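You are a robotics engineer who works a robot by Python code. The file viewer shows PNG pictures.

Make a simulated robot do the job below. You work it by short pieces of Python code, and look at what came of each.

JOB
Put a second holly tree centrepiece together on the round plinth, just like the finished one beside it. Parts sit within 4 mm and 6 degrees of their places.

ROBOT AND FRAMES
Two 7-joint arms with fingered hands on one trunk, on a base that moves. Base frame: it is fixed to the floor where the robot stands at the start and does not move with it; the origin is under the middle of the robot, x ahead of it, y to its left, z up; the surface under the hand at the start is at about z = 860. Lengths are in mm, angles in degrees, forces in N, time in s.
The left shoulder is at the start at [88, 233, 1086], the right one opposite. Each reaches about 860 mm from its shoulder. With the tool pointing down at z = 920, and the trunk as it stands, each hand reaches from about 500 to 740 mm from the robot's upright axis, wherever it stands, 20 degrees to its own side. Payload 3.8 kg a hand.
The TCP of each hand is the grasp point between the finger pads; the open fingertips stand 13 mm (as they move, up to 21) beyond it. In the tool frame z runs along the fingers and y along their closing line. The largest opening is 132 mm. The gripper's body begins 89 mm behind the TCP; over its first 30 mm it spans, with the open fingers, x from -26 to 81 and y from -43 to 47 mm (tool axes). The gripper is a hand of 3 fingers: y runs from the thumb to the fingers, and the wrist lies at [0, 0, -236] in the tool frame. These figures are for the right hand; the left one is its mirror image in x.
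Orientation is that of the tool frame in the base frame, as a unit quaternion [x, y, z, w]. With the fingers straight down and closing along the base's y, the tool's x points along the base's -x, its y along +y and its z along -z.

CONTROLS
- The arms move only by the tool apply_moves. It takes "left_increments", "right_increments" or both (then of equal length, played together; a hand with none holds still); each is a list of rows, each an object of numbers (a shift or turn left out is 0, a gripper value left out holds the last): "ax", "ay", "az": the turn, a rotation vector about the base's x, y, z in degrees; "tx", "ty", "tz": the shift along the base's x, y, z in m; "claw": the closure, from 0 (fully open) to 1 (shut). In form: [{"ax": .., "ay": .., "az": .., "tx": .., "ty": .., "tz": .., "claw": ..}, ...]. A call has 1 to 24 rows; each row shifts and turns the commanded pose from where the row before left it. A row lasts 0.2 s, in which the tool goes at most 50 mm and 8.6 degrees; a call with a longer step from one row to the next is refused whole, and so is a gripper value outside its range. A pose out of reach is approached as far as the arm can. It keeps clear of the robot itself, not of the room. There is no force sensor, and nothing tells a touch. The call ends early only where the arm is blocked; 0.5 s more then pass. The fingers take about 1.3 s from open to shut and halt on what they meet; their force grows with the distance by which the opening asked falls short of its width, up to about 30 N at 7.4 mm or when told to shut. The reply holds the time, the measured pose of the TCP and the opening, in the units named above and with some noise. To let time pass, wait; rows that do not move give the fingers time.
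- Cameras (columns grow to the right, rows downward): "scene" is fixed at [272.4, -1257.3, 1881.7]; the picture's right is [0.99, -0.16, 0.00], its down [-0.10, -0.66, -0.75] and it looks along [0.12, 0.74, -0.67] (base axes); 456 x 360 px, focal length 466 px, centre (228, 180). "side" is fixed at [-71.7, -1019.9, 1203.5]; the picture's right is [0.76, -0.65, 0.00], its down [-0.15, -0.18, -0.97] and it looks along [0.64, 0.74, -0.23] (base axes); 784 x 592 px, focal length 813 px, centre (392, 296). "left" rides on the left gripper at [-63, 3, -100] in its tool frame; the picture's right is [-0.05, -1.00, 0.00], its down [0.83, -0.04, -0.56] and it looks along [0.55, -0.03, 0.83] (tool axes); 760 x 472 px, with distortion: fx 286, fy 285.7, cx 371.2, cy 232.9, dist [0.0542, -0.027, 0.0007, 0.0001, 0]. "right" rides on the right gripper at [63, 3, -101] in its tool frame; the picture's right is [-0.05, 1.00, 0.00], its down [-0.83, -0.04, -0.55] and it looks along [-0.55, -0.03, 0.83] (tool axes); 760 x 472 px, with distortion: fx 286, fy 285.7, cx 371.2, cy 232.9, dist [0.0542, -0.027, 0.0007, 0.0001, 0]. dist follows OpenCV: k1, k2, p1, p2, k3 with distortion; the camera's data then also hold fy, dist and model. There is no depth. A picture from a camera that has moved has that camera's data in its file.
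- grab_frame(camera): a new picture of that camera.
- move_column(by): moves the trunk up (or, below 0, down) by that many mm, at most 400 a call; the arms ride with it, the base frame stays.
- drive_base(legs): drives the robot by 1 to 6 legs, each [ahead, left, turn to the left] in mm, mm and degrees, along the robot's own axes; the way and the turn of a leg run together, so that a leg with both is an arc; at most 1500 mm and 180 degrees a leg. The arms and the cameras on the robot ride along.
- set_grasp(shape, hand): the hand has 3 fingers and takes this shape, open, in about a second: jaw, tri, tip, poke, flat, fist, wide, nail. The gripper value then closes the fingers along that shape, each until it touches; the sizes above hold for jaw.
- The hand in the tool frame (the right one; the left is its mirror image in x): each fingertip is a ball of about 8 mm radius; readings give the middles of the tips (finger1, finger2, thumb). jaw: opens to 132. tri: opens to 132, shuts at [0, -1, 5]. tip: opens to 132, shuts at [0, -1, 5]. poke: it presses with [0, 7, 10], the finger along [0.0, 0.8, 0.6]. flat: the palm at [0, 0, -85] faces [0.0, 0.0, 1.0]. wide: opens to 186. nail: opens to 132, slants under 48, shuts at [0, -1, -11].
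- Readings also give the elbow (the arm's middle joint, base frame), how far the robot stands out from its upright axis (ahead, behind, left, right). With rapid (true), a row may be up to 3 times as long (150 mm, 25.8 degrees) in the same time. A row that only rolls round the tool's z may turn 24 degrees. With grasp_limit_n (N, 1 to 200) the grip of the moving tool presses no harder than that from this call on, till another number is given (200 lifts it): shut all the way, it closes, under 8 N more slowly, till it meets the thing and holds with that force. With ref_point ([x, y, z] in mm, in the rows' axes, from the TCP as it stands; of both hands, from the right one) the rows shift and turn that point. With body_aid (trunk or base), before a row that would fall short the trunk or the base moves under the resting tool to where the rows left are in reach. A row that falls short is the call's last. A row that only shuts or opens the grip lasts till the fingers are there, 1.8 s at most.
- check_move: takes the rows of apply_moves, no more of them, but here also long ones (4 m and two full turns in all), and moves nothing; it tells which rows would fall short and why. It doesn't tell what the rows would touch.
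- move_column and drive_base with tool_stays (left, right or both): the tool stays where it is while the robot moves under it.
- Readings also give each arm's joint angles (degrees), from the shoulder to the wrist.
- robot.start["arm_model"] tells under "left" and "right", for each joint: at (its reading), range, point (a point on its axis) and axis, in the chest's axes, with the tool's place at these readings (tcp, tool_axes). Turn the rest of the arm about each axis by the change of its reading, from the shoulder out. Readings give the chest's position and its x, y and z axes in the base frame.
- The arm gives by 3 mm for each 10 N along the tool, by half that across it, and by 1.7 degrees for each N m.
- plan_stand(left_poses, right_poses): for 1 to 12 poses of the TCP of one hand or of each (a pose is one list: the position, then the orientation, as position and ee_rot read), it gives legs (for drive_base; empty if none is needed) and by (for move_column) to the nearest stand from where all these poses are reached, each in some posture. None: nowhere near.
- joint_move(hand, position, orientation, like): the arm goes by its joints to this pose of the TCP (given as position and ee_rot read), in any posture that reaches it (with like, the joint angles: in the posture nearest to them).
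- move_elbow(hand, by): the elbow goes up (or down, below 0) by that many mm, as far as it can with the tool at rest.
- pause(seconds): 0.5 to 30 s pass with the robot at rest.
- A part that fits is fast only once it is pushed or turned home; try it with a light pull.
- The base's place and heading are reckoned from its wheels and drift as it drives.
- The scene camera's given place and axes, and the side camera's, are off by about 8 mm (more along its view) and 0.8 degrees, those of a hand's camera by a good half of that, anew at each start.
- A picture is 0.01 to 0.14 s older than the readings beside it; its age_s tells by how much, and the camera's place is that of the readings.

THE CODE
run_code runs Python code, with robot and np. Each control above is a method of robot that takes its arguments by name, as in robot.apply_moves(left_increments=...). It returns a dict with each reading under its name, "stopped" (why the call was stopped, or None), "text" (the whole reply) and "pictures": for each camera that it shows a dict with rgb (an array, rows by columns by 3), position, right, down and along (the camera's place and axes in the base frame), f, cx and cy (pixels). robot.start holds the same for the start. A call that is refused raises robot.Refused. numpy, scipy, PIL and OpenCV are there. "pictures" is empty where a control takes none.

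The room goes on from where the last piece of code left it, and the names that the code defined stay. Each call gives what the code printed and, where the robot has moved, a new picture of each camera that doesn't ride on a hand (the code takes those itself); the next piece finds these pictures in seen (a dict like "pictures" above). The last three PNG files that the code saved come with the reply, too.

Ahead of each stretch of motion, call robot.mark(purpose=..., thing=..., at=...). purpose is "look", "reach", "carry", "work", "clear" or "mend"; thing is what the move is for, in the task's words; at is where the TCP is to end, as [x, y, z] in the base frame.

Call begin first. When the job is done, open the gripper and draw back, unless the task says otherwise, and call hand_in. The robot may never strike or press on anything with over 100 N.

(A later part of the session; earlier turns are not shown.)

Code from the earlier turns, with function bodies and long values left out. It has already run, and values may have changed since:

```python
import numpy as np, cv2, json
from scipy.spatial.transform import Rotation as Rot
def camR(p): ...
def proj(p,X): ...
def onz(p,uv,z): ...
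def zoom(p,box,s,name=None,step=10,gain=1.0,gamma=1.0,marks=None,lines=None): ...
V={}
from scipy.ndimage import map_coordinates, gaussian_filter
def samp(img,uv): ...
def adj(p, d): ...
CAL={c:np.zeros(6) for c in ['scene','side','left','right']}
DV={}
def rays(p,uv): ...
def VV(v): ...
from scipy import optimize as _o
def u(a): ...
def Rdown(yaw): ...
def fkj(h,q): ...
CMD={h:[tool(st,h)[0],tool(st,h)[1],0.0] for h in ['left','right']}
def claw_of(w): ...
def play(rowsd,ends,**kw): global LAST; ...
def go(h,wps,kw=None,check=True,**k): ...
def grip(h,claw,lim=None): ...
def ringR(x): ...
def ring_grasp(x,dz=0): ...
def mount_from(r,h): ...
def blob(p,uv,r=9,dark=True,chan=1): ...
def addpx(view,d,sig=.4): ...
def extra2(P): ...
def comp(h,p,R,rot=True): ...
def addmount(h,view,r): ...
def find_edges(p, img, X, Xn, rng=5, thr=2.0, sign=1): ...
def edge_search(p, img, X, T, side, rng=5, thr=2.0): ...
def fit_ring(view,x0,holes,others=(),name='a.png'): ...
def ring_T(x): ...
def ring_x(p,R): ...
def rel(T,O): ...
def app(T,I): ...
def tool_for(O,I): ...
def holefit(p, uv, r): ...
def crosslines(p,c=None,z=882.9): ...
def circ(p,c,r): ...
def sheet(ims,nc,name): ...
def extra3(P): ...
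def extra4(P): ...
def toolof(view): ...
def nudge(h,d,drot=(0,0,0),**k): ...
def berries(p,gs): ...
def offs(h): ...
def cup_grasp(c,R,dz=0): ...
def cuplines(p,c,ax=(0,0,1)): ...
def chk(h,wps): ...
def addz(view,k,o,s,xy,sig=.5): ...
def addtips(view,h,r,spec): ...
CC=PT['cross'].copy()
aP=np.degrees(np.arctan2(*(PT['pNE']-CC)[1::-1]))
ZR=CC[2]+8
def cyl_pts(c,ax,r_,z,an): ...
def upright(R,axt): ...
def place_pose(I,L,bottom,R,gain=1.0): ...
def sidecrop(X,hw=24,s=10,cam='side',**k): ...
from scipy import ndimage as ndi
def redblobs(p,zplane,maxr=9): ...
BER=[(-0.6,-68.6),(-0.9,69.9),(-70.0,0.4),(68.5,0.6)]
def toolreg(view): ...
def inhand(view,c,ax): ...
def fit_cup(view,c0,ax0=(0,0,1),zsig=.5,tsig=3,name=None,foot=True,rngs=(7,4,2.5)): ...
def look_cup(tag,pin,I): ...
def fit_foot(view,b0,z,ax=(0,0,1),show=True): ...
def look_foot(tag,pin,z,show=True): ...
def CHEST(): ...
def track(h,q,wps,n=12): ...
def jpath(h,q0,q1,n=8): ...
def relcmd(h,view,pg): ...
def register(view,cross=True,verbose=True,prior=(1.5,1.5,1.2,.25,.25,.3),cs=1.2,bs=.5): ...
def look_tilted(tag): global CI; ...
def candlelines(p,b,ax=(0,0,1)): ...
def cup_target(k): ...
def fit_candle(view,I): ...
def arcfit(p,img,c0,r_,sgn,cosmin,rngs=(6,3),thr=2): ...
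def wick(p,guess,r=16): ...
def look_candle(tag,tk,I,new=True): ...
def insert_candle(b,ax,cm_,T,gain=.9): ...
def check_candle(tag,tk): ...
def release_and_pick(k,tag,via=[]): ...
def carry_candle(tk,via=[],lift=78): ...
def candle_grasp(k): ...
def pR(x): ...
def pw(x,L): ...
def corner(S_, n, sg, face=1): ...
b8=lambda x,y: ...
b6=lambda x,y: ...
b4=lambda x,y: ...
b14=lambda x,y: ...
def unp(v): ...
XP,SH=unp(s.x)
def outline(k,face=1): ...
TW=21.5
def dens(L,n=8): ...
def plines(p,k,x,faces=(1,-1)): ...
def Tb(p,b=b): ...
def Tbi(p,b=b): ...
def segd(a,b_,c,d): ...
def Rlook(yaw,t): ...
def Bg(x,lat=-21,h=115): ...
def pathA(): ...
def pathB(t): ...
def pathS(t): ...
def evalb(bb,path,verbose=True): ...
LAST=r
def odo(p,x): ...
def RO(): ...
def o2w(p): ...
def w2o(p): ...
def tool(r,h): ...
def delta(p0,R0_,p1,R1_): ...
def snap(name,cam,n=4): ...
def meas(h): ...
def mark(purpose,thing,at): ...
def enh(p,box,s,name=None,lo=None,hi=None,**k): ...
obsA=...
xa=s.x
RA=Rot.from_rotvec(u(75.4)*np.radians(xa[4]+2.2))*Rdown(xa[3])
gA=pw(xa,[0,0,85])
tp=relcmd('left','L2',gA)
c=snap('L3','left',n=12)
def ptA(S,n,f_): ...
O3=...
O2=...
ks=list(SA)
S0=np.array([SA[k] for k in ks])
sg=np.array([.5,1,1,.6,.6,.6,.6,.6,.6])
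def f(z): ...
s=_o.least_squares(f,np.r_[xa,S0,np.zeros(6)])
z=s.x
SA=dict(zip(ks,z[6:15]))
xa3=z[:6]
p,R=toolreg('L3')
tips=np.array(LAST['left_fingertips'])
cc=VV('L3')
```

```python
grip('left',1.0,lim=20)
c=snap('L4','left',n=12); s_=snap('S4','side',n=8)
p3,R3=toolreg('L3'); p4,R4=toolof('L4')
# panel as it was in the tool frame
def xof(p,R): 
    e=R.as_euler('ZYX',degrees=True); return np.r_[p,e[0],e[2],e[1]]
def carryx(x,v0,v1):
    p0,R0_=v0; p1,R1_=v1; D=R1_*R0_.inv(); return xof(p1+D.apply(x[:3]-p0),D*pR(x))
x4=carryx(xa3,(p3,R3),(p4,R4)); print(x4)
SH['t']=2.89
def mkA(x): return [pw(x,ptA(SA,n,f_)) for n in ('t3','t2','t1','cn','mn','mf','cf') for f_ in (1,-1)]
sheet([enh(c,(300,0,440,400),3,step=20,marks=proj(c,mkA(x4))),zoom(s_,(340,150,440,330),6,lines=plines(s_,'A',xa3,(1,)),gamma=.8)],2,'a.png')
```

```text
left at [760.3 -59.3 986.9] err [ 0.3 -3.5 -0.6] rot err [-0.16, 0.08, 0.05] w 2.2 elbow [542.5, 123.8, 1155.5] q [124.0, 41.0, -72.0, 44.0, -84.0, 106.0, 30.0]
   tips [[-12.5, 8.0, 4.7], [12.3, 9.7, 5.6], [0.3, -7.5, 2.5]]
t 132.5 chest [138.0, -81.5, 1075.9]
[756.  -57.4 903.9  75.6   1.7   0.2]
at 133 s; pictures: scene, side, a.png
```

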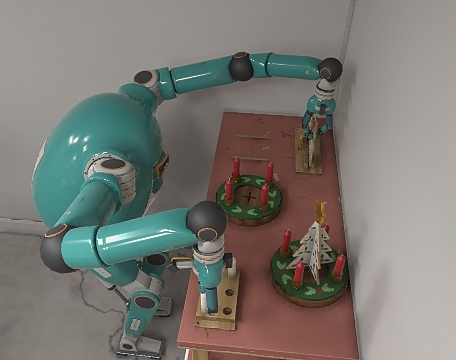

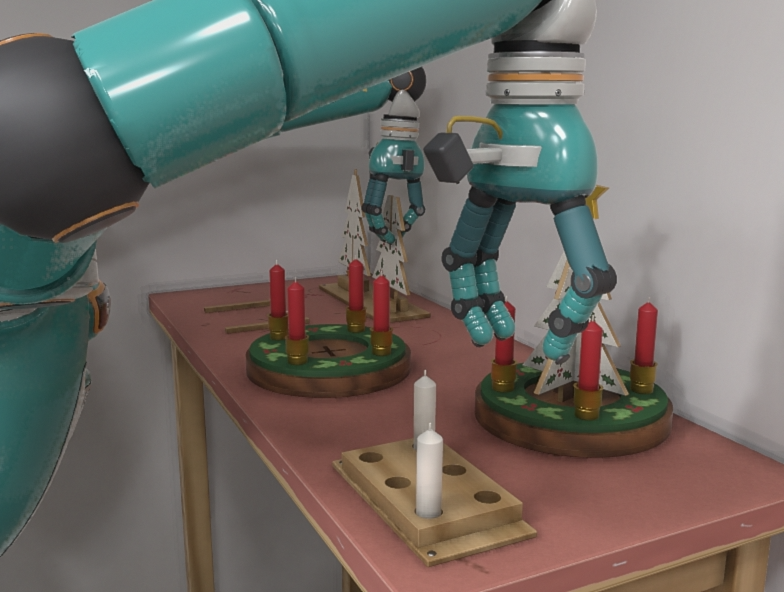

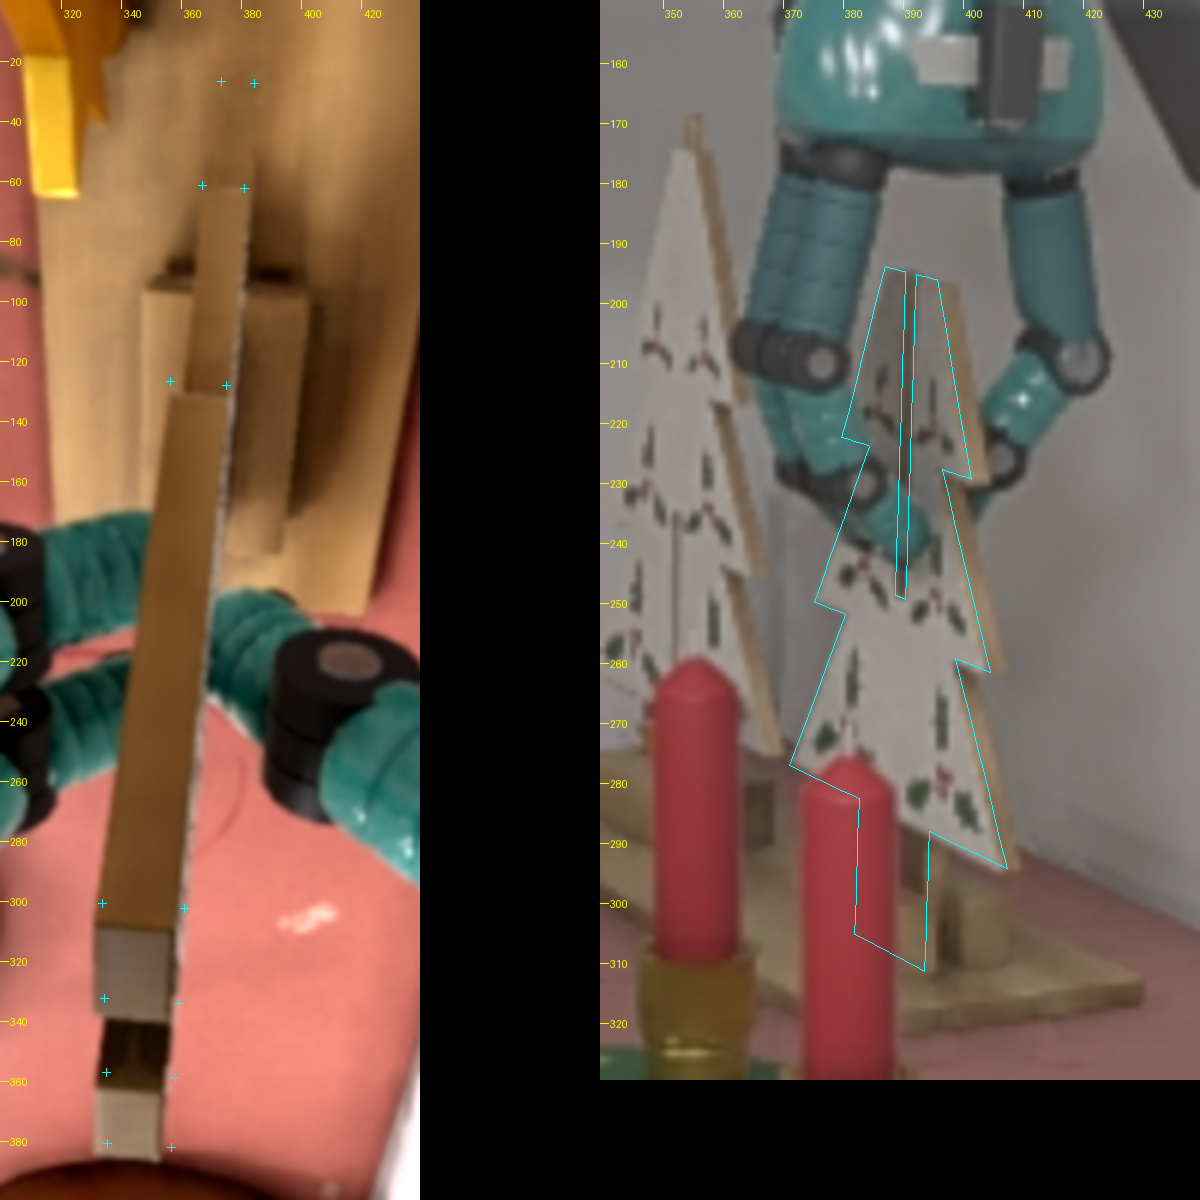

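```python
def segsA(S=None):
    S=S or SA; t=S['t']
    # (p0,p1) along the outline, in-plane coords, usable fraction
    return dict(long=[((S['w1'],S['h1']),(S['wA'],S['hA']),(.06,.95),14),((S['w2'],S['h2']),(21.9,S['h1']),(.06,.5),5),((S['wA'],S['hA']),(S['m'],S['hA']),(.2,.8),3),((-S['m'],S['hA']),(-S['wA'],S['hA']),(.2,.8),3)],
                tr=[((S['w1'],S['h1']),1),((S['w2'],S['h2']),1),((S['wA'],S['hA']),1),((S['m'],S['hA']),1),((-S['m'],S['hA']),1),((-S['wA'],S['hA']),1)],t=t)
def cedge(p,a,n,rng,inside=None):
    # strongest colour change along n through a
    ss=np.arange(-rng,rng+.01,.2); t=np.array([-n[1],n[0]])
    pr=np.mean([samp(p['rgb'],a+k*t+ss[:,None]*n) for k in (-1.5,-.75,0,.75,1.5)],0)
    if inside is not None:
        dd=np.linalg.norm(pr-inside,axis=1); g=np.gradient(gaussian_filter(dd,2),.2)
        pk=[i for i in range(1,len(g)-1) if g[i]>=g[i-1] and g[i]>g[i+1] and g[i]>max(.5*g.max(),1.5)]
        if not pk: return None
        i=pk[0]
    else:
        g=np.linalg.norm(np.gradient(gaussian_filter(pr,(2,0)),.2,axis=0),axis=1); i=g.argmax()
        if i in(0,len(g)-1) or g[i]<1.5: return None
    d=ss[i]+.2*.5*(g[i-1]-g[i+1])/min(g[i-1]-2*g[i]+g[i+1],-1e-6)
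    return a+d*n
def paneledges(p,x,G,rng):
    E=[]; t=G['t']
    for a,b_,(f0,f1),n in G['long']:
        for s in np.linspace(f0,f1,n):
            q=np.array(a)+(np.array(b_)-a)*s; q2=np.array(a)+(np.array(b_)-a)*(s+.01)
            mid=proj(p,pw(x,[q[0],0,q[1]]))[0]
            if not(6<mid[1]<465): continue
            ins=samp(p['rgb'],mid[None])[0]
            for f_ in (1,-1):
                L=[q[0],f_*t,q[1]]; A=proj(p,pw(x,L))[0]; T=proj(p,pw(x,[q2[0],f_*t,q2[1]]))[0]-A; T/=np.linalg.norm(T); N=np.array([-T[1],T[0]]); N*=np.sign((A-mid)@N)
                e=cedge(p,A,N,rng,ins)
                if e is not None: E.append((L,e,N,.7))
    for q,wgt in G['tr']:
        A0,A1=proj(p,pw(x,[[q[0],t,q[1]],[q[0],-t,q[1]]])); T=(A1-A0)/np.linalg.norm(A1-A0); N=np.array([-T[1],T[0]])
        for y in (-.4,0,.4):
            L=[q[0],y*t,q[1]]; A=proj(p,pw(x,L))[0]
            if not(6<A[1]<465): continue
            e=cedge(p,A,N,rng+1)
            if e is not None: E.append((L,e,N,.7/wgt))
    return E
def fitpanel(view,x0,G,prior=(3,3,1,2,3,1.5),rngs=(6,3,2.5),verbose=True,extra=None):
    p=VV(view); x=np.array(x0,float)
    for rng in rngs:
        E=paneledges(p,x,G,rng); Ls=np.array([e[0] for e in E]); es=np.array([e[1] for e in E]); Ns=np.array([e[2] for e in E]); sg=np.array([e[3] for e in E])
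        def f(x): return np.r_[((proj(p,pw(x,Ls))-es)*Ns).sum(1)/sg,(x-x0)/np.array(prior),[] if extra is None else extra(x)]
        s=_o.least_squares(f,x,loss='soft_l1'); x=s.x
    cov=np.linalg.inv(s.jac.T@s.jac)
    if verbose: print(view,'x',np.round(x,2).tolist(),'sd',np.sqrt(np.diag(cov)).round(2).tolist(),'n',len(E),'rms',np.sqrt(((s.fun[:len(E)]*sg)**2).mean()).round(2))
    return x,es
def inh(x,view):
    p,R=toolreg(view); return R.inv().apply(x[:3]-p),R.inv()*pR(x)
def showin(ih):
    print('in hand: origin',np.round(ih[0],2).tolist(),'trunk end',np.round(ih[0]+ih[1].apply([0,0,-38]),2).tolist(),'rot',np.degrees((Rdown(0)*ih[1]).as_rotvec()).round(2).tolist())
def xfrom(ih,view):
    p,R=toolreg(view); return xof(p+R.apply(ih[0]),R*ih[1])
x3f,es=fitpanel('L3',xa3,segsA()); showin(inh(xa3,'L3')); showin(inh(x3f,'L3'))
x4g=x4.copy(); x4g[5]-=.6; x4g[4]-=.3; x4g[:3]-=.4*u(75.5)
x4f,es=fitpanel('L4',x4g,segsA(),prior=(3,3,.4,2,3,1.5)); IH4=inh(x4f,'L4'); showin(IH4)
enh(VV('L4'),(300,40,440,400),4,'a.png',step=20,marks=es)
```

```text
L3 x [756.87, -56.4, 904.55, 75.42, 1.87, -0.02] sd [0.59, 0.27, 0.14, 0.46, 0.2, 0.15] n 68 rms 0.73
in hand: origin [-0.79, -3.71, 84.38] trunk end [-0.79, -5.2, 122.35] rot [-2.24, -0.0, 0.03]
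in hand: origin [-0.98, -3.41, 84.27] trunk end [-1.02, -4.82, 122.24] rot [-2.12, -0.06, -0.12]
L4 x [756.2, -56.44, 904.63, 74.7, 1.48, -0.73] sd [0.64, 0.29, 0.13, 0.48, 0.22, 0.15] n 68 rms 0.79
in hand: origin [-1.74, -3.6, 83.67] trunk end [-2.37, -5.25, 121.63] rot [-2.48, -0.96, -0.81]
at 133 s; pictures: a.png
```

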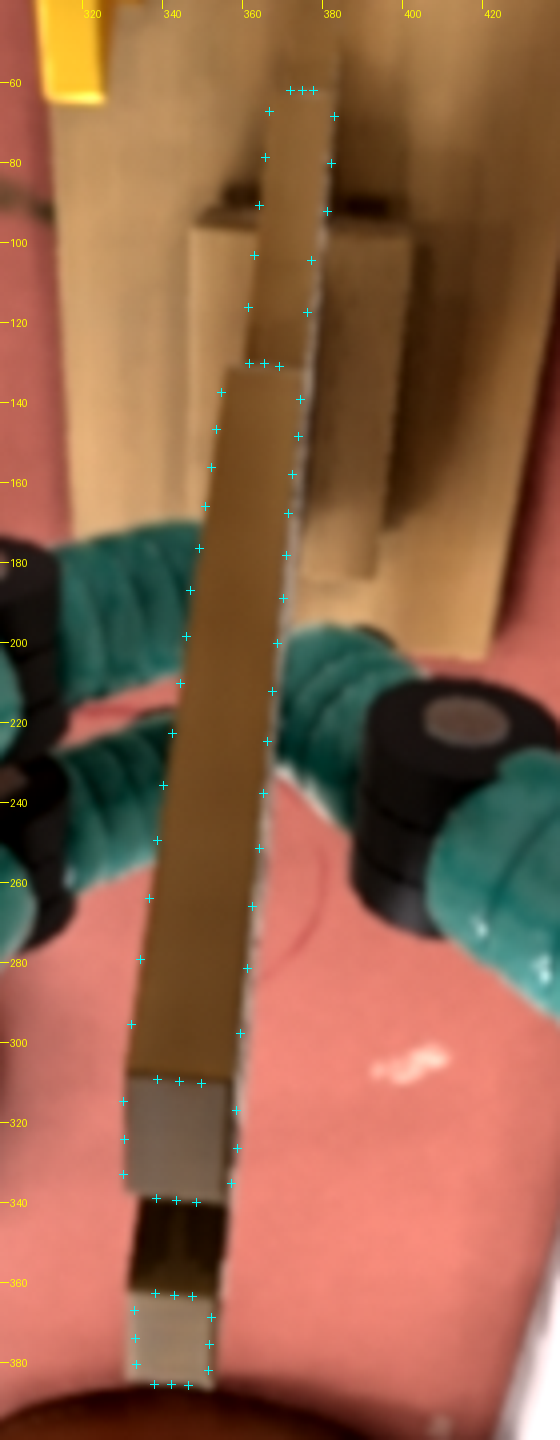

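```python
def toolfor(ih,xt):
    R=pR(xt)*ih[1].inv(); return np.array(xt[:3])-R.apply(ih[0]),R
def cmdfor(h,view,pt,Rt,k=1.0):
    p,R=toolreg(view); D=Rt*R.inv(); return CMD[h][0]+k*(pt-p),Rot.from_rotvec(k*D.as_rotvec())*CMD[h][1]
YA=aP+45
xt=np.r_[CC[:2],883.2+38+10,YA,0,0]
pt,Rt=toolfor(IH4,xt); pc,Rc=cmdfor('left','L3',pt,Rt); print(pt,pc,np.degrees((Rc*Rdown(YA).inv()).as_rotvec()))
pc=(pc+pt)/2
up=pR(xa3).apply([0,0,1]); p0,R0_=CMD['left'][:2]
mark('carry','tree panel with the slot at the top',pt)
r=go('left',[(p0+up*12,R0_),(p0+up*62,R0_),((610,-48,1048),Rc),(pc+np.r_[115*u(YA)[:2],26],Rc),(pc+[0,0,18],Rc),(pc,Rc)],v=32,blend=25)
c=snap('L5','left',n=12); s_=snap('S5','side',n=12)
x5=xfrom(IH4,'L5'); print(x5)
enh(c,(220,0,520,400),3,'a.png',step=20,marks=proj(c,mkA(x5)),lines=crosslines(c))
zoom(s_,(270,190,390,380),6,'b.png',lines=plines(s_,'A',x5,(1,)),gamma=.8)
```

```text
[ 516.6 -215.4 1015. ] [ 517.5 -213.3 1013.6] [0.1 2.7 0.8]
left at [ 518.8 -216.  1014.1] err [ 1.7 -1.6 -0.2] rot err [-0.11, 0.06, 0.17] w 1.0 elbow [522.0, 84.2, 1223.4] q [138.0, 37.0, -79.0, 87.0, -64.0, 93.0, 73.0]
   tips [[-12.3, 4.9, 4.3], [12.5, 5.6, 4.0], [0.3, -4.6, 1.9]]
t 136.1 chest [138.8, -80.9, 1075.8]
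[ 517.5 -216.1  930.4   68.7    0.1    0.1]
at 136 s; pictures: scene, side, a.png, b.png
```

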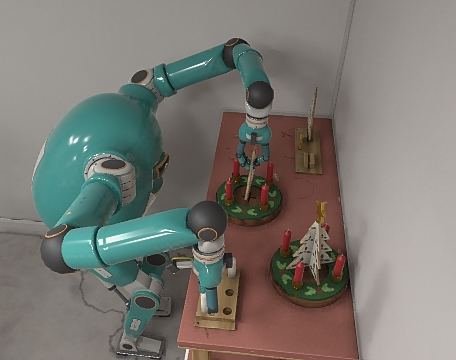

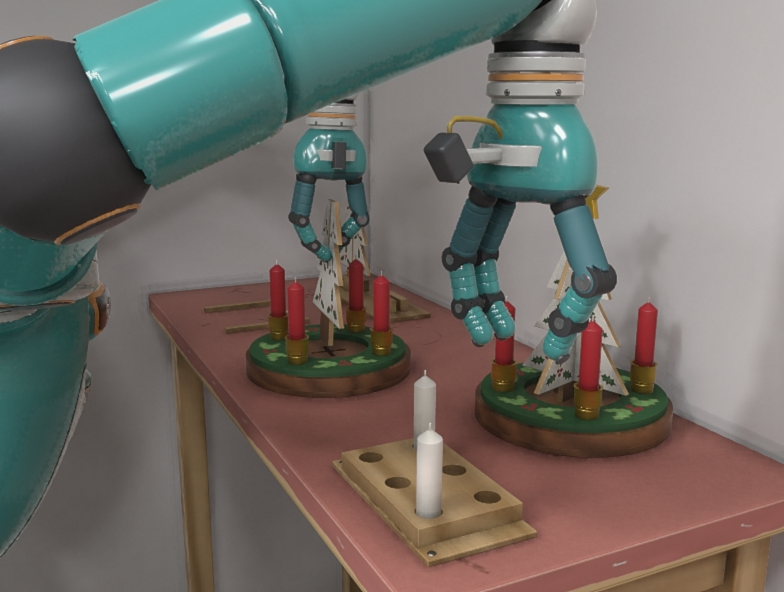

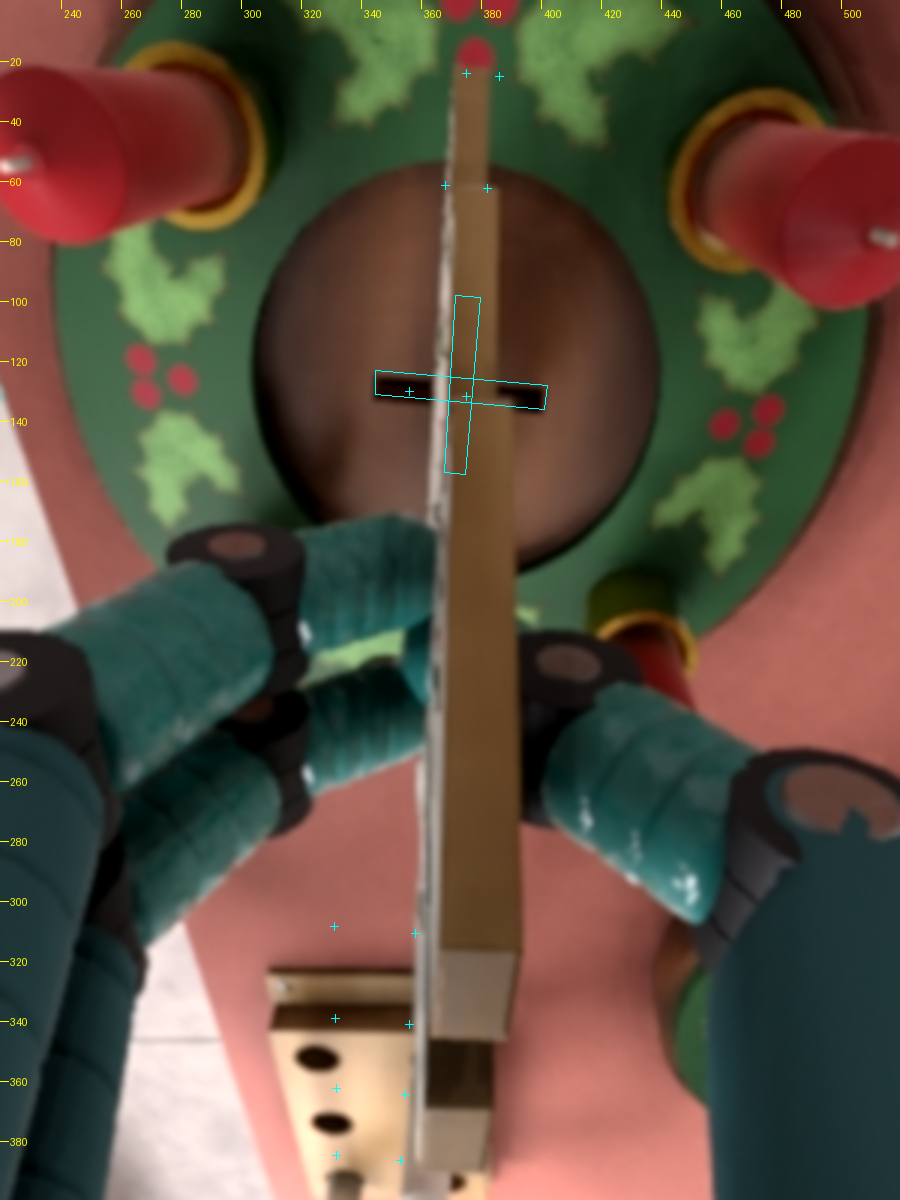

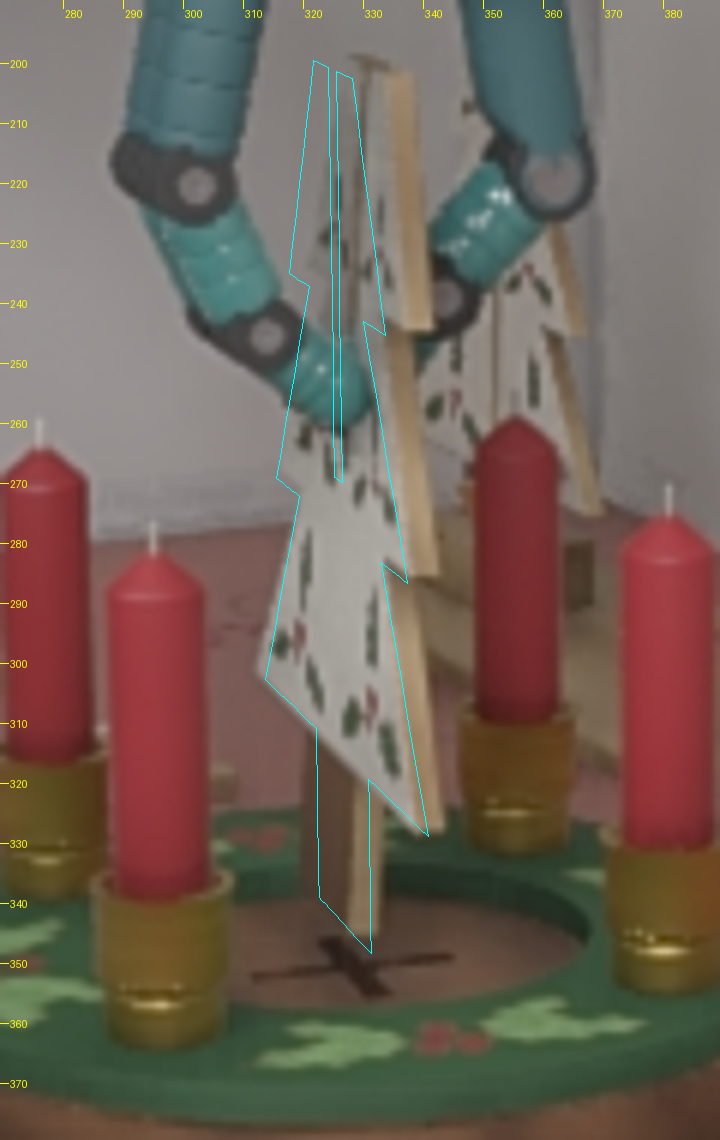

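```python
register('L5'); c=VV('L5')
x5=xfrom(IH4,'L5')
O5=[('t3',0,(377,22.5),1.5),('t2',0,(378.5,62.5),1.5),('cn',1,(366,316),1),('cn',-1,(393,316.5),1),('mn',1,(363.5,346),1),('mn',-1,(388.5,346),1),('mf',1,(361.5,368.5),1),('mf',-1,(384,368.5),1),('cf',1,(360.5,390),1),('cf',-1,(382.5,390),1)]
def f(x): return np.r_[np.ravel([(proj(c,pw(x,ptA(SA,n,f_)))[0]-uv)/s for n,f_,uv,s in O5]),(x-x5)/[5,5,3,4,6,3]]
s=_o.least_squares(f,x5); print(s.x.round(2),s.fun.round(1))
x5f,es=fitpanel('L5',s.x,segsA(),rngs=(3,2.5)); IH5=inh(x5f,'L5'); showin(IH5)
p,R=toolreg('L5'); tips=np.array(LAST['left_fingertips']); print('tips in panel',pR(x5f).inv().apply(p+R.apply(tips)-x5f[:3]))
print('trunk end',pw(x5f,[0,0,-38]),pw(x5f,[0,0,-38])-CC)
s_=VV('S5')
sheet([enh(c,(330,0,430,200),6,step=20,marks=es),enh(c,(330,200,430,400),6,step=20,marks=es)],2,'a.png')
sheet([zoom(s_,(305,190,355,280),12,lines=plines(s_,'A',x5f,(1,-1)),gamma=.8),zoom(s_,(305,275,355,365),12,lines=plines(s_,'A',x5f,(1,-1)),gamma=.8)],2,'b.png')
c2=snap('L5b','left',n=12); print(np.abs(c2['rgb']-c['rgb'])[:,340:400].mean(), robot.grab_frame(camera='left')['text'][:300])
```

```text
register L5 [0.8, 0.74, -0.03, 0.04, -0.09, -0.1] berries 2 edges 41 rms 0.29
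[ 517.8 -214.2  930.9   69.2    3.5   -0.6] [ 0.1  0.3 -0.2 -0.3 -0.3 -0.  -0.1  0.3  0.1 -0.5 -0.1  0.1  0.5 -0.2  0.9  0.3 -0.1 -0.2 -0.8  0.2 -0.2  0.2  0.2  0.2  0.6 -0.2]
L5 x [516.56, -213.26, 931.43, 67.89, 3.92, -0.44] sd [0.42, 0.29, 0.16, 0.32, 0.16, 0.16] n 68 rms 0.76
in hand: origin [-2.79, -1.08, 82.67] trunk end [-3.77, -0.15, 120.65] rot [1.41, -1.47, -1.41]
tips in panel [[ 11.3   8.2  77.9]
 [-13.5   8.3  78.9]
 [ -1.   -1.6  80.9]]
trunk end [ 514.3 -212.   893.5] [-2.5  3.  10.3]
1.6488916352793472 taken
at 136 s; pictures: a.png, b.png
```

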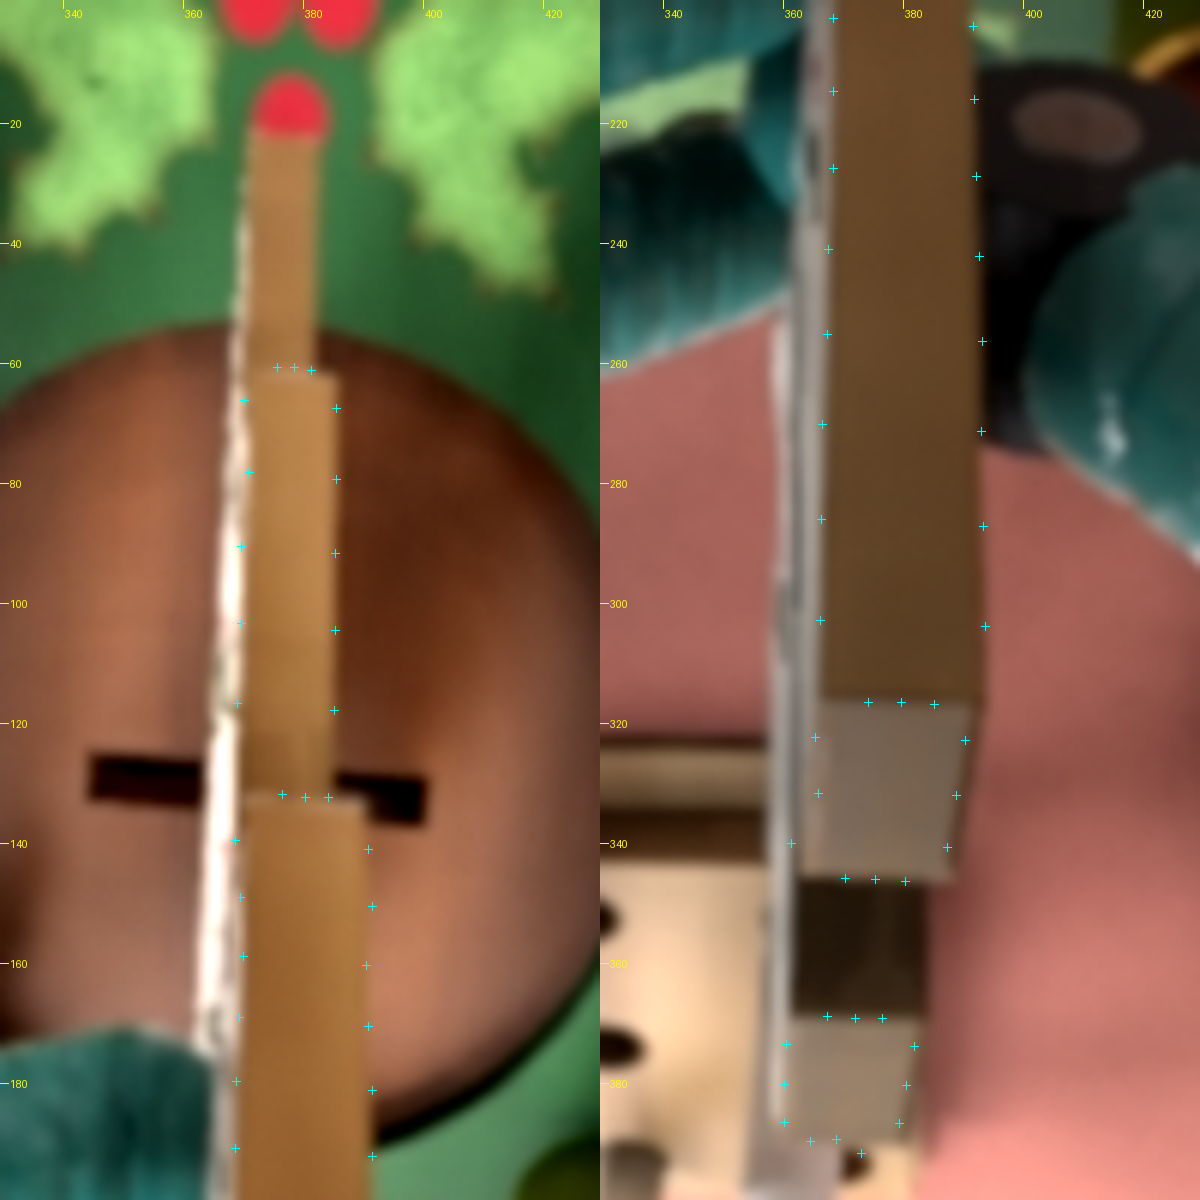

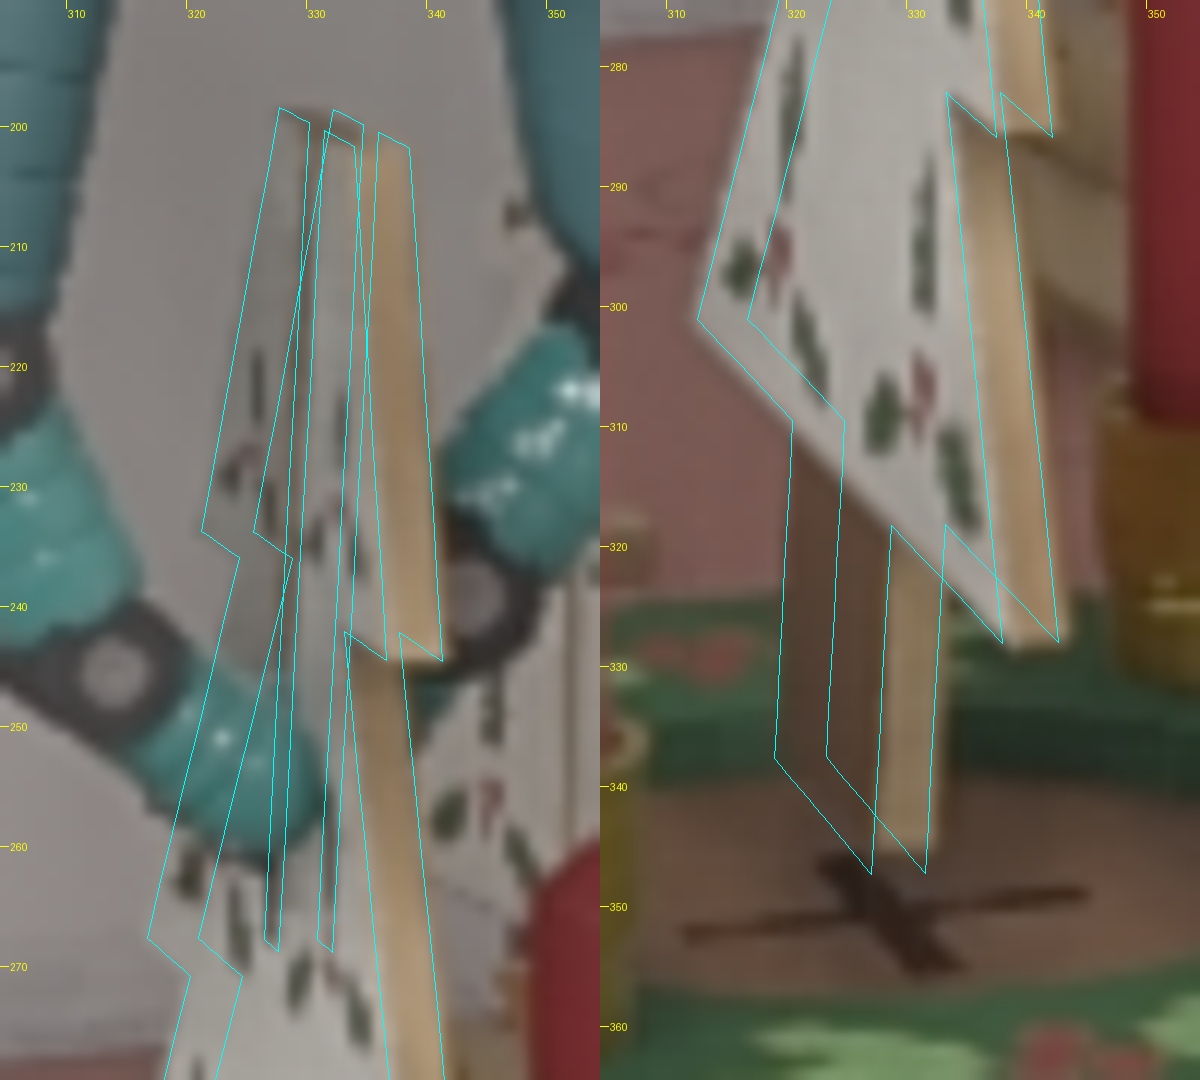

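```python
def regside(view,verbose=True):
    # small image shift of the fixed side camera, from the cross's free arms
    DV[view]=np.zeros(6); p=VV(view); Xs=[];Ts=[];Ss=[]
    return p
def sideedges(p,x,segs,rng):
    E=[]
    for a,b_,n in segs:
        a=np.array(a,float); b_=np.array(b_,float); A,B=proj(p,pw(x,[a,b_])); T=(B-A)/np.linalg.norm(B-A); N=np.array([-T[1],T[0]])
        for s in (np.arange(n)+.5)/n:
            L=a+(b_-a)*s; e=cedge(p,proj(p,pw(x,L))[0],N,rng)
            if e is not None: E.append((L,e,N,.35))
    return E
def lerp(a,b,f0,f1): a=np.array(a,float); b=np.array(b,float); return a+(b-a)*f0,a+(b-a)*f1
def sidesegA():
    t=SA['t']; o=[]
    for f_ in (1,-1):
        o+=[(*lerp((-SA['w3'],f_*t,0),(-33.1,f_*t,SA['h2']),.05,.85),6),(*lerp((-SA['w2'],f_*t,SA['h2']),(-21.9,f_*t,SA['h1']),.05,.6),4),(*lerp((-SA['w1'],f_*t,SA['h1']),(-SA['wA'],f_*t,SA['hA']),.05,.95),6),((-TW,f_*t,-32),(-TW,f_*t,-14),4)]
        
    o+=[((TW,t,-25),(TW,t,-6),3),(*lerp((SA['w3'],t,0),(33.1,t,SA['h2']),.05,.6),4),((60,t,0),(-15,t,0),6)]
    for a,h in ((SA['w3'],0),(SA['w2'],SA['h2']),(SA['w1'],SA['h1'])): o.append(((-a,t*.5,h),(-a,-t*.5,h),2))
    return o
def fit2(lv,sv,x0,G,segs,prior=(3,3,2,2,3,1.5),sprior=.25):
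    pl=VV(lv); ps=VV(sv); z=np.r_[x0,0,0,0,0]
    for rng in (2.5,1.8):
        El=paneledges(pl,z[:6],G,rng+.5); Es=sideedges(ps,z[:6],segs,rng)
        A=[[np.array([e[i] for e in E]) for i in range(4)] for E in (El,Es)]
        def f(z):
            x=z[:6]; r=[((proj(pl,pw(x,A[0][0])+[z[8],z[9],0])-A[0][1])*A[0][2]).sum(1)/A[0][3],((proj(ps,pw(x,A[1][0]))+z[6:8]-A[1][1])*A[1][2]).sum(1)/A[1][3]]
            return np.r_[r[0],r[1],(x-x0)/np.array(prior),z[6:8]/sprior,z[8:]/.3]
        s=_o.least_squares(f,z,loss='soft_l1'); z=s.x
    sd=np.sqrt(np.diag(np.linalg.inv(s.jac.T@s.jac)))
    print('x',z.round(2).tolist(),'sd',sd.round(2).tolist(),'n',len(El),len(Es),'rms',np.sqrt((s.fun[:len(El)]**2).mean()).round(2),np.sqrt((s.fun[len(El):len(El)+len(Es)]**2).mean()).round(2))
    return z[:6],A[0][1],A[1][1]
def crossdev(x,yaw,h=-36):
    d=pw(x,[0,0,h])-CC; print('trunk end: along %.2f across %.2f above %.2f; yaw err %.2f'%(d@u(yaw),d@u(yaw+90),d[2],x[3]-yaw))
x5g,el,es=fit2('L5','S5',x5f,segsA(),sidesegA()); crossdev(x5g,YA); crossdev(x5f,YA)
s_=VV('S5')
sheet([enh(s_,(305,300,355,365),14,step=5,marks=es,lines=crosslines(s_)),enh(s_,(305,300,355,365),14,step=5,hi=130)],2,'a.png')
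```

```text
x [516.82, -213.55, 931.5, 68.4, 3.78, -0.38, -0.17, 0.14, 0.14, 0.0] sd [0.33, 0.33, 0.13, 0.13, 0.07, 0.12, 0.23, 0.18, 0.3, 0.28] n 67 59 rms 1.12 1.16
trunk end: along 1.65 across 2.82 above 12.37; yaw err -0.15
trunk end: along 1.89 across 3.25 above 12.30; yaw err -0.66
at 136 s; pictures: a.png
```

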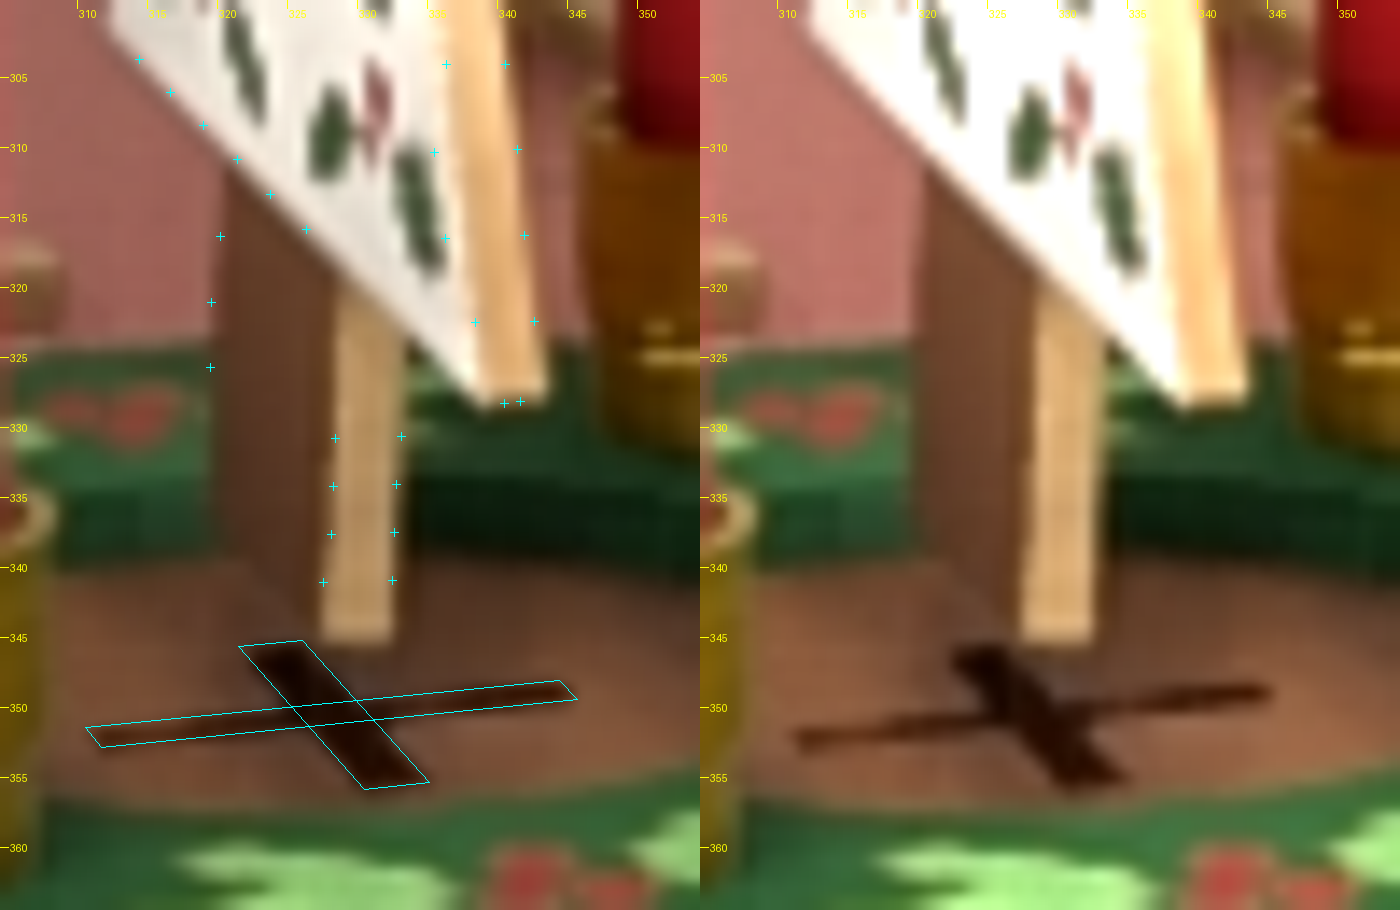

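```python
def movepanel(h,x,xt,k=1.0,pre=None,v=12,view=None,**kw):
    # rigid motion that takes the held part from x to xt, applied to the commanded pose
    D=Rot.from_rotvec((pR(xt)*pR(x).inv()).as_rotvec()); p=toolreg(view)[0]
    p1=np.array(xt[:3])+D.apply(p-x[:3]); d=p1-p
    return CMD[h][0]+d,D*CMD[h][1]
xt=np.r_[CC[:2],883.2+38+1.5,YA,0,0]
pc,Rc=movepanel('left',x5g,xt,view='L5'); print(pc-CMD['left'][0])
IH5=inh(x5g,'L5')
mark('carry','tree panel with the slot at the top',toolfor(IH5,np.r_[CC[:2],903.5,YA,0,0])[0])
r=go('left',[(pc,Rc)],v=8,w=2,nmin=4)
c=snap('L6','left',n=12); s_=snap('S6','side',n=12); register('L6')
x6=xfrom(IH5,'L6'); print(x6)
x6f,es=fitpanel('L6',x6,segsA()); crossdev(x6f,YA)
x6g,el,es=fit2('L6','S6',x6f,segsA(),sidesegA()); crossdev(x6g,YA); IH6=inh(x6g,'L6'); showin(IH5); showin(IH6)
c=VV('L6')
sheet([enh(c,(320,0,440,200),5,step=20,marks=el,lines=crosslines(c)),enh(s_,(305,300,355,365),14,step=5,marks=es,hi=150)],2,'a.png')
```

```text
[-5.   1.  -8.8]
left at [ 511.7 -216.6 1006.5] err [-0.4 -3.3  1. ] rot err [-0.01, -0.04, 0.07] w 1.0 elbow [521.1, 95.2, 1223.3] q [138.0, 38.0, -79.0, 93.0, -66.0, 90.0, 77.0]
   tips [[-12.3, 4.9, 4.3], [12.5, 5.6, 4.0], [0.3, -4.6, 1.9]]
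t 137.0 chest [138.7, -80.8, 1075.8]
register L6 [-0.18, 0.63, 1.95, -0.04, 0.01, -0.28] berries 3 edges 44 rms 1.34
[ 515.1 -213.9  924.8   68.3   -0.    -0. ]
L6 x [514.1, -213.39, 924.8, 67.31, 0.45, -0.03] sd [0.37, 0.26, 0.16, 0.24, 0.14, 0.16] n 66 rms 0.73
trunk end: along 0.59 across 3.31 above 5.59; yaw err -1.24
x [515.28, -214.22, 924.75, 68.17, 0.09, -0.02, 0.3, 0.49, -0.14, 0.33] sd [0.36, 0.52, 0.14, 0.13, 0.07, 0.13, 0.29, 0.22, 0.32, 0.49] n 67 59 rms 0.96 1.97
trunk end: along 0.23 across 1.69 above 5.54; yaw err -0.38
in hand: origin [-2.6, -1.42, 82.59] trunk end [-3.52, -0.58, 120.57] rot [1.27, -1.38, -0.9]
in hand: origin [-2.38, -1.68, 82.64] trunk end [-3.31, -0.78, 120.62] rot [1.37, -1.39, -1.06]
at 137 s; pictures: scene, side, a.png
```

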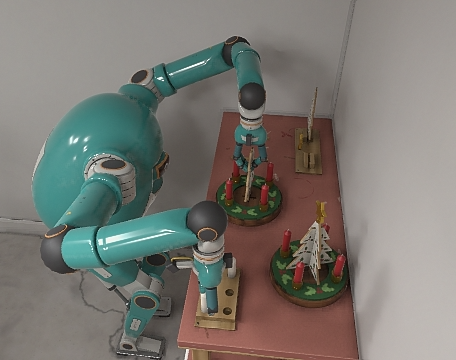

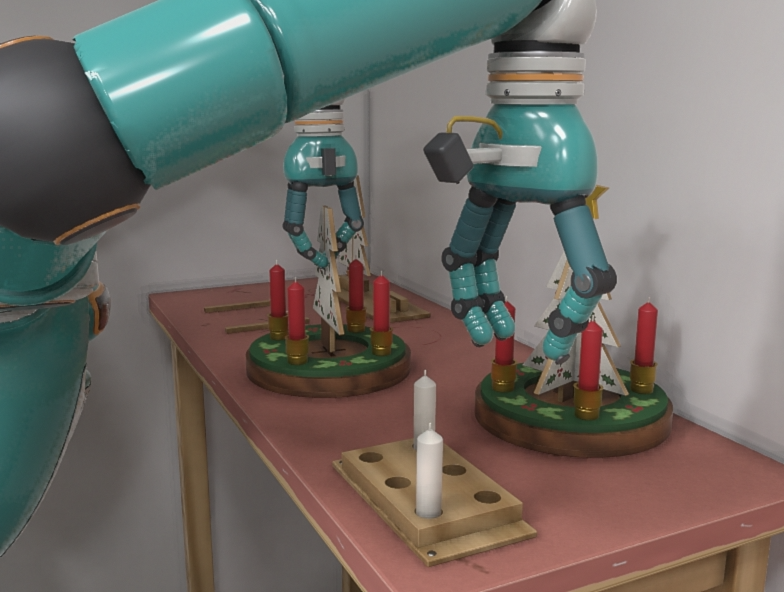

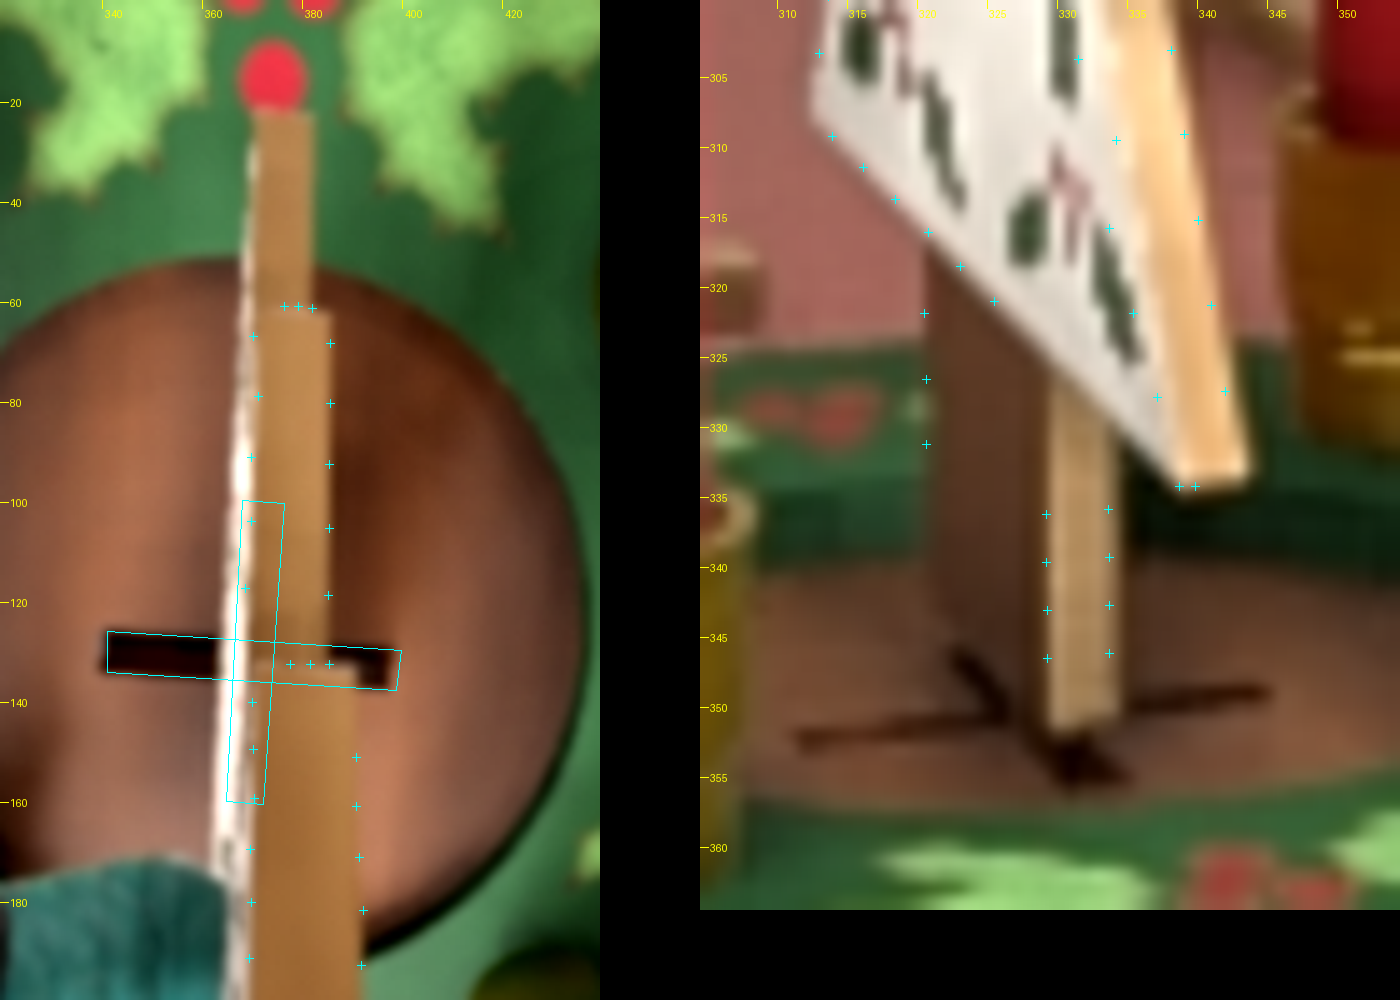

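```python
print(np.round(BER,2).tolist())
def berries(p,maxd=4.5):
    ex,ey=u(aP-45),u(aP+45); rgb=p['rgb']; Rr=(rgb[...,0]-rgb[...,1]); out=[]
    for a,b_ in BER:
        Y=np.r_[CC[:2],ZR]+a*ex+b_*ey; uv=proj(p,Y)[0]
        if (Y-p['position'])@p['along']<30 or not(8<uv[0]<752 and 8<uv[1]<464): continue
        rp=3.4*p['f']/np.linalg.norm(Y-p['position']); r=int(np.ceil(rp*2.2))+2
        x0,y0=np.round(uv).astype(int)
        if x0-r<0 or y0-r<0 or x0+r>=760 or y0+r>=472: continue
        W=Rr[y0-r:y0+r+1,x0-r:x0+r+1]; hi=np.percentile(W,98); lo=np.percentile(W,15)
        if hi<35 or lo>0: continue
        for th in (.5,.62,.74):
            lab,n=ndi.label(W>lo+th*(hi-lo)); best=None
            for i in range(1,n+1):
                ys,xs=np.nonzero(lab==i)
                if len(xs)<5 or xs.min()==0 or ys.min()==0 or xs.max()==2*r or ys.max()==2*r: continue
                w_=np.clip((W[ys,xs]-lo)/(hi-lo)-th+.05,0,.25); cu=np.array([(w_*xs).sum(),(w_*ys).sum()])/w_.sum()+[x0-r,y0-r]
                Xs=np.array([p['position']+d*(ZR-p['position'][2])/d[2] for d in rays(p,np.c_[xs+x0-r,ys+y0-r])]); ev=np.sqrt(np.linalg.eigvalsh(np.cov(Xs[:,:2].T)))*2
                dd=np.linalg.norm(onz(p,cu,ZR)-Y)
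                if dd<maxd and ev[0]>2.2 and ev[1]<4.6 and ev[1]/ev[0]<1.22 and (best is None or dd<best[0]): best=(dd,cu)
            if best: out.append((Y,best[1])); break
    return out
def register2(view,arms=(0,2),tmin=12,pts=(),prior=(2,2,1.5,.25,.25,.3),verbose=True,d0=None):
    DV[view]=np.zeros(6); base=VV(view); Rc=camR(base); d=np.zeros(6) if d0 is None else np.array(d0,float)
    def W(d): return adj(V[view],CAL[V[view]['cam']]+np.r_[Rc@d[:3],Rc@d[3:]])
    Xs=[];Ts=[];Ss=[]
    for k in arms:
        a,b_=u(aP-45+90*k),u(aP+45+90*k)
        for t in np.arange(tmin,21,2.):
            for s in (1,-1): Xs.append(CC+t*a+s*3.05*b_); Ts.append(a); Ss.append(-s*b_)
        for t in (-1.2,0,1.2): Xs.append(CC+22.4*a+t*b_); Ts.append(b_); Ss.append(-a)
    Xs,Ts,Ss=map(np.array,(Xs,Ts,Ss))
    for it,rng in enumerate((None,2.5,2)):
        p=W(d); B=berries(p); ok=np.zeros(len(Xs),bool)
        if rng and len(Xs): e,n,ok,_=edge_search(p,base['rgb'][...,0],Xs,Ts,Ss,rng,4)
        def f(d):
            p=W(d); r=list(d/np.array(prior))
            for Y,uv in B: r+=list((proj(p,Y)[0]-uv)/.35)
            for Y,uv,s in pts: r+=list((proj(p,Y)[0]-uv)/s)
            if ok.any(): r+=list(((proj(p,Xs[ok])-e[ok])*n[ok]).sum(1)/1.0)
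            return np.array(r)
        s=_o.least_squares(f,d,loss='soft_l1'); d=s.x
    DV[view]=np.r_[Rc@d[:3],Rc@d[3:]]
    if verbose: print('reg',view,d.round(2).tolist(),'berries',len(B),'edges',ok.sum(),'res',s.fun[6:6+2*len(B)+2*len(pts)].round(1).tolist(),'rms',np.sqrt((s.fun[6:]**2).mean()).round(2) if len(s.fun)>6 else None)
    return B
B5=register2('L5'); B6=register2('L6')
x5g,_,_=fit2('L5','S5',xfrom(IH5,'L5'),segsA(),sidesegA()); crossdev(x5g,YA); showin(inh(x5g,'L5'))
x6=xfrom(IH5,'L6'); crossdev(x6,YA)
x6g,el,es=fit2('L6','S6',x6,segsA(),sidesegA()); crossdev(x6g,YA); IH6=inh(x6g,'L6'); showin(IH6)
c=VV('L6'); s_=VV('S6')
enh(c,(240,0,500,200),5,'a.png',step=20,marks=[proj(c,Y)[0] for Y,_ in B6]+list(proj(c,mkA(x6g))),lines=crosslines(c))
sheet([enh(s_,(305,300,355,365),14,step=5,marks=es,hi=190),enh(s_,(305,300,355,365),14,step=5,lines=plines(s_,'A',x6g)+crosslines(s_),hi=190)],2,'b.png')
```

```text
[[-0.6, -68.6], [-0.9, 69.9], [-70.0, 0.4], [68.5, 0.6]]
reg L5 [0.85, 0.95, -0.21, -0.0, -0.07, -0.11] berries 2 edges 25 res [0.3, -1.5, 0.1, -0.9] rms 0.41
reg L6 [1.0, 0.21, 1.25, -0.07, -0.01, -0.26] berries 3 edges 22 res [0.5, -0.9, 0.6, -0.7, -0.4, -0.8] rms 0.56
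x [516.84, -213.48, 931.38, 68.4, 3.78, -0.34, -0.15, 0.09, 0.11, 0.01] sd [0.32, 0.33, 0.13, 0.13, 0.07, 0.12, 0.22, 0.17, 0.28, 0.28] n 67 59 rms 1.14 1.17
trunk end: along 1.70 across 2.83 above 12.24; yaw err -0.15
in hand: origin [-2.61, -1.45, 82.58] trunk end [-3.53, -0.61, 120.56] rot [1.28, -1.38, -0.89]
trunk end: along 0.40 across 0.51 above 4.92; yaw err -0.21
x [516.32, -214.43, 924.07, 68.4, 0.18, -0.05, 0.02, 0.16, -0.04, 0.16] sd [0.3, 0.37, 0.13, 0.15, 0.08, 0.13, 0.2, 0.19, 0.27, 0.33] n 67 59 rms 1.24 1.42
trunk end: along 0.44 across 0.71 above 4.86; yaw err -0.15
in hand: origin [-2.61, -1.35, 82.64] trunk end [-3.57, -0.37, 120.62] rot [1.49, -1.44, -0.85]
at 137 s; pictures: a.png, b.png
```

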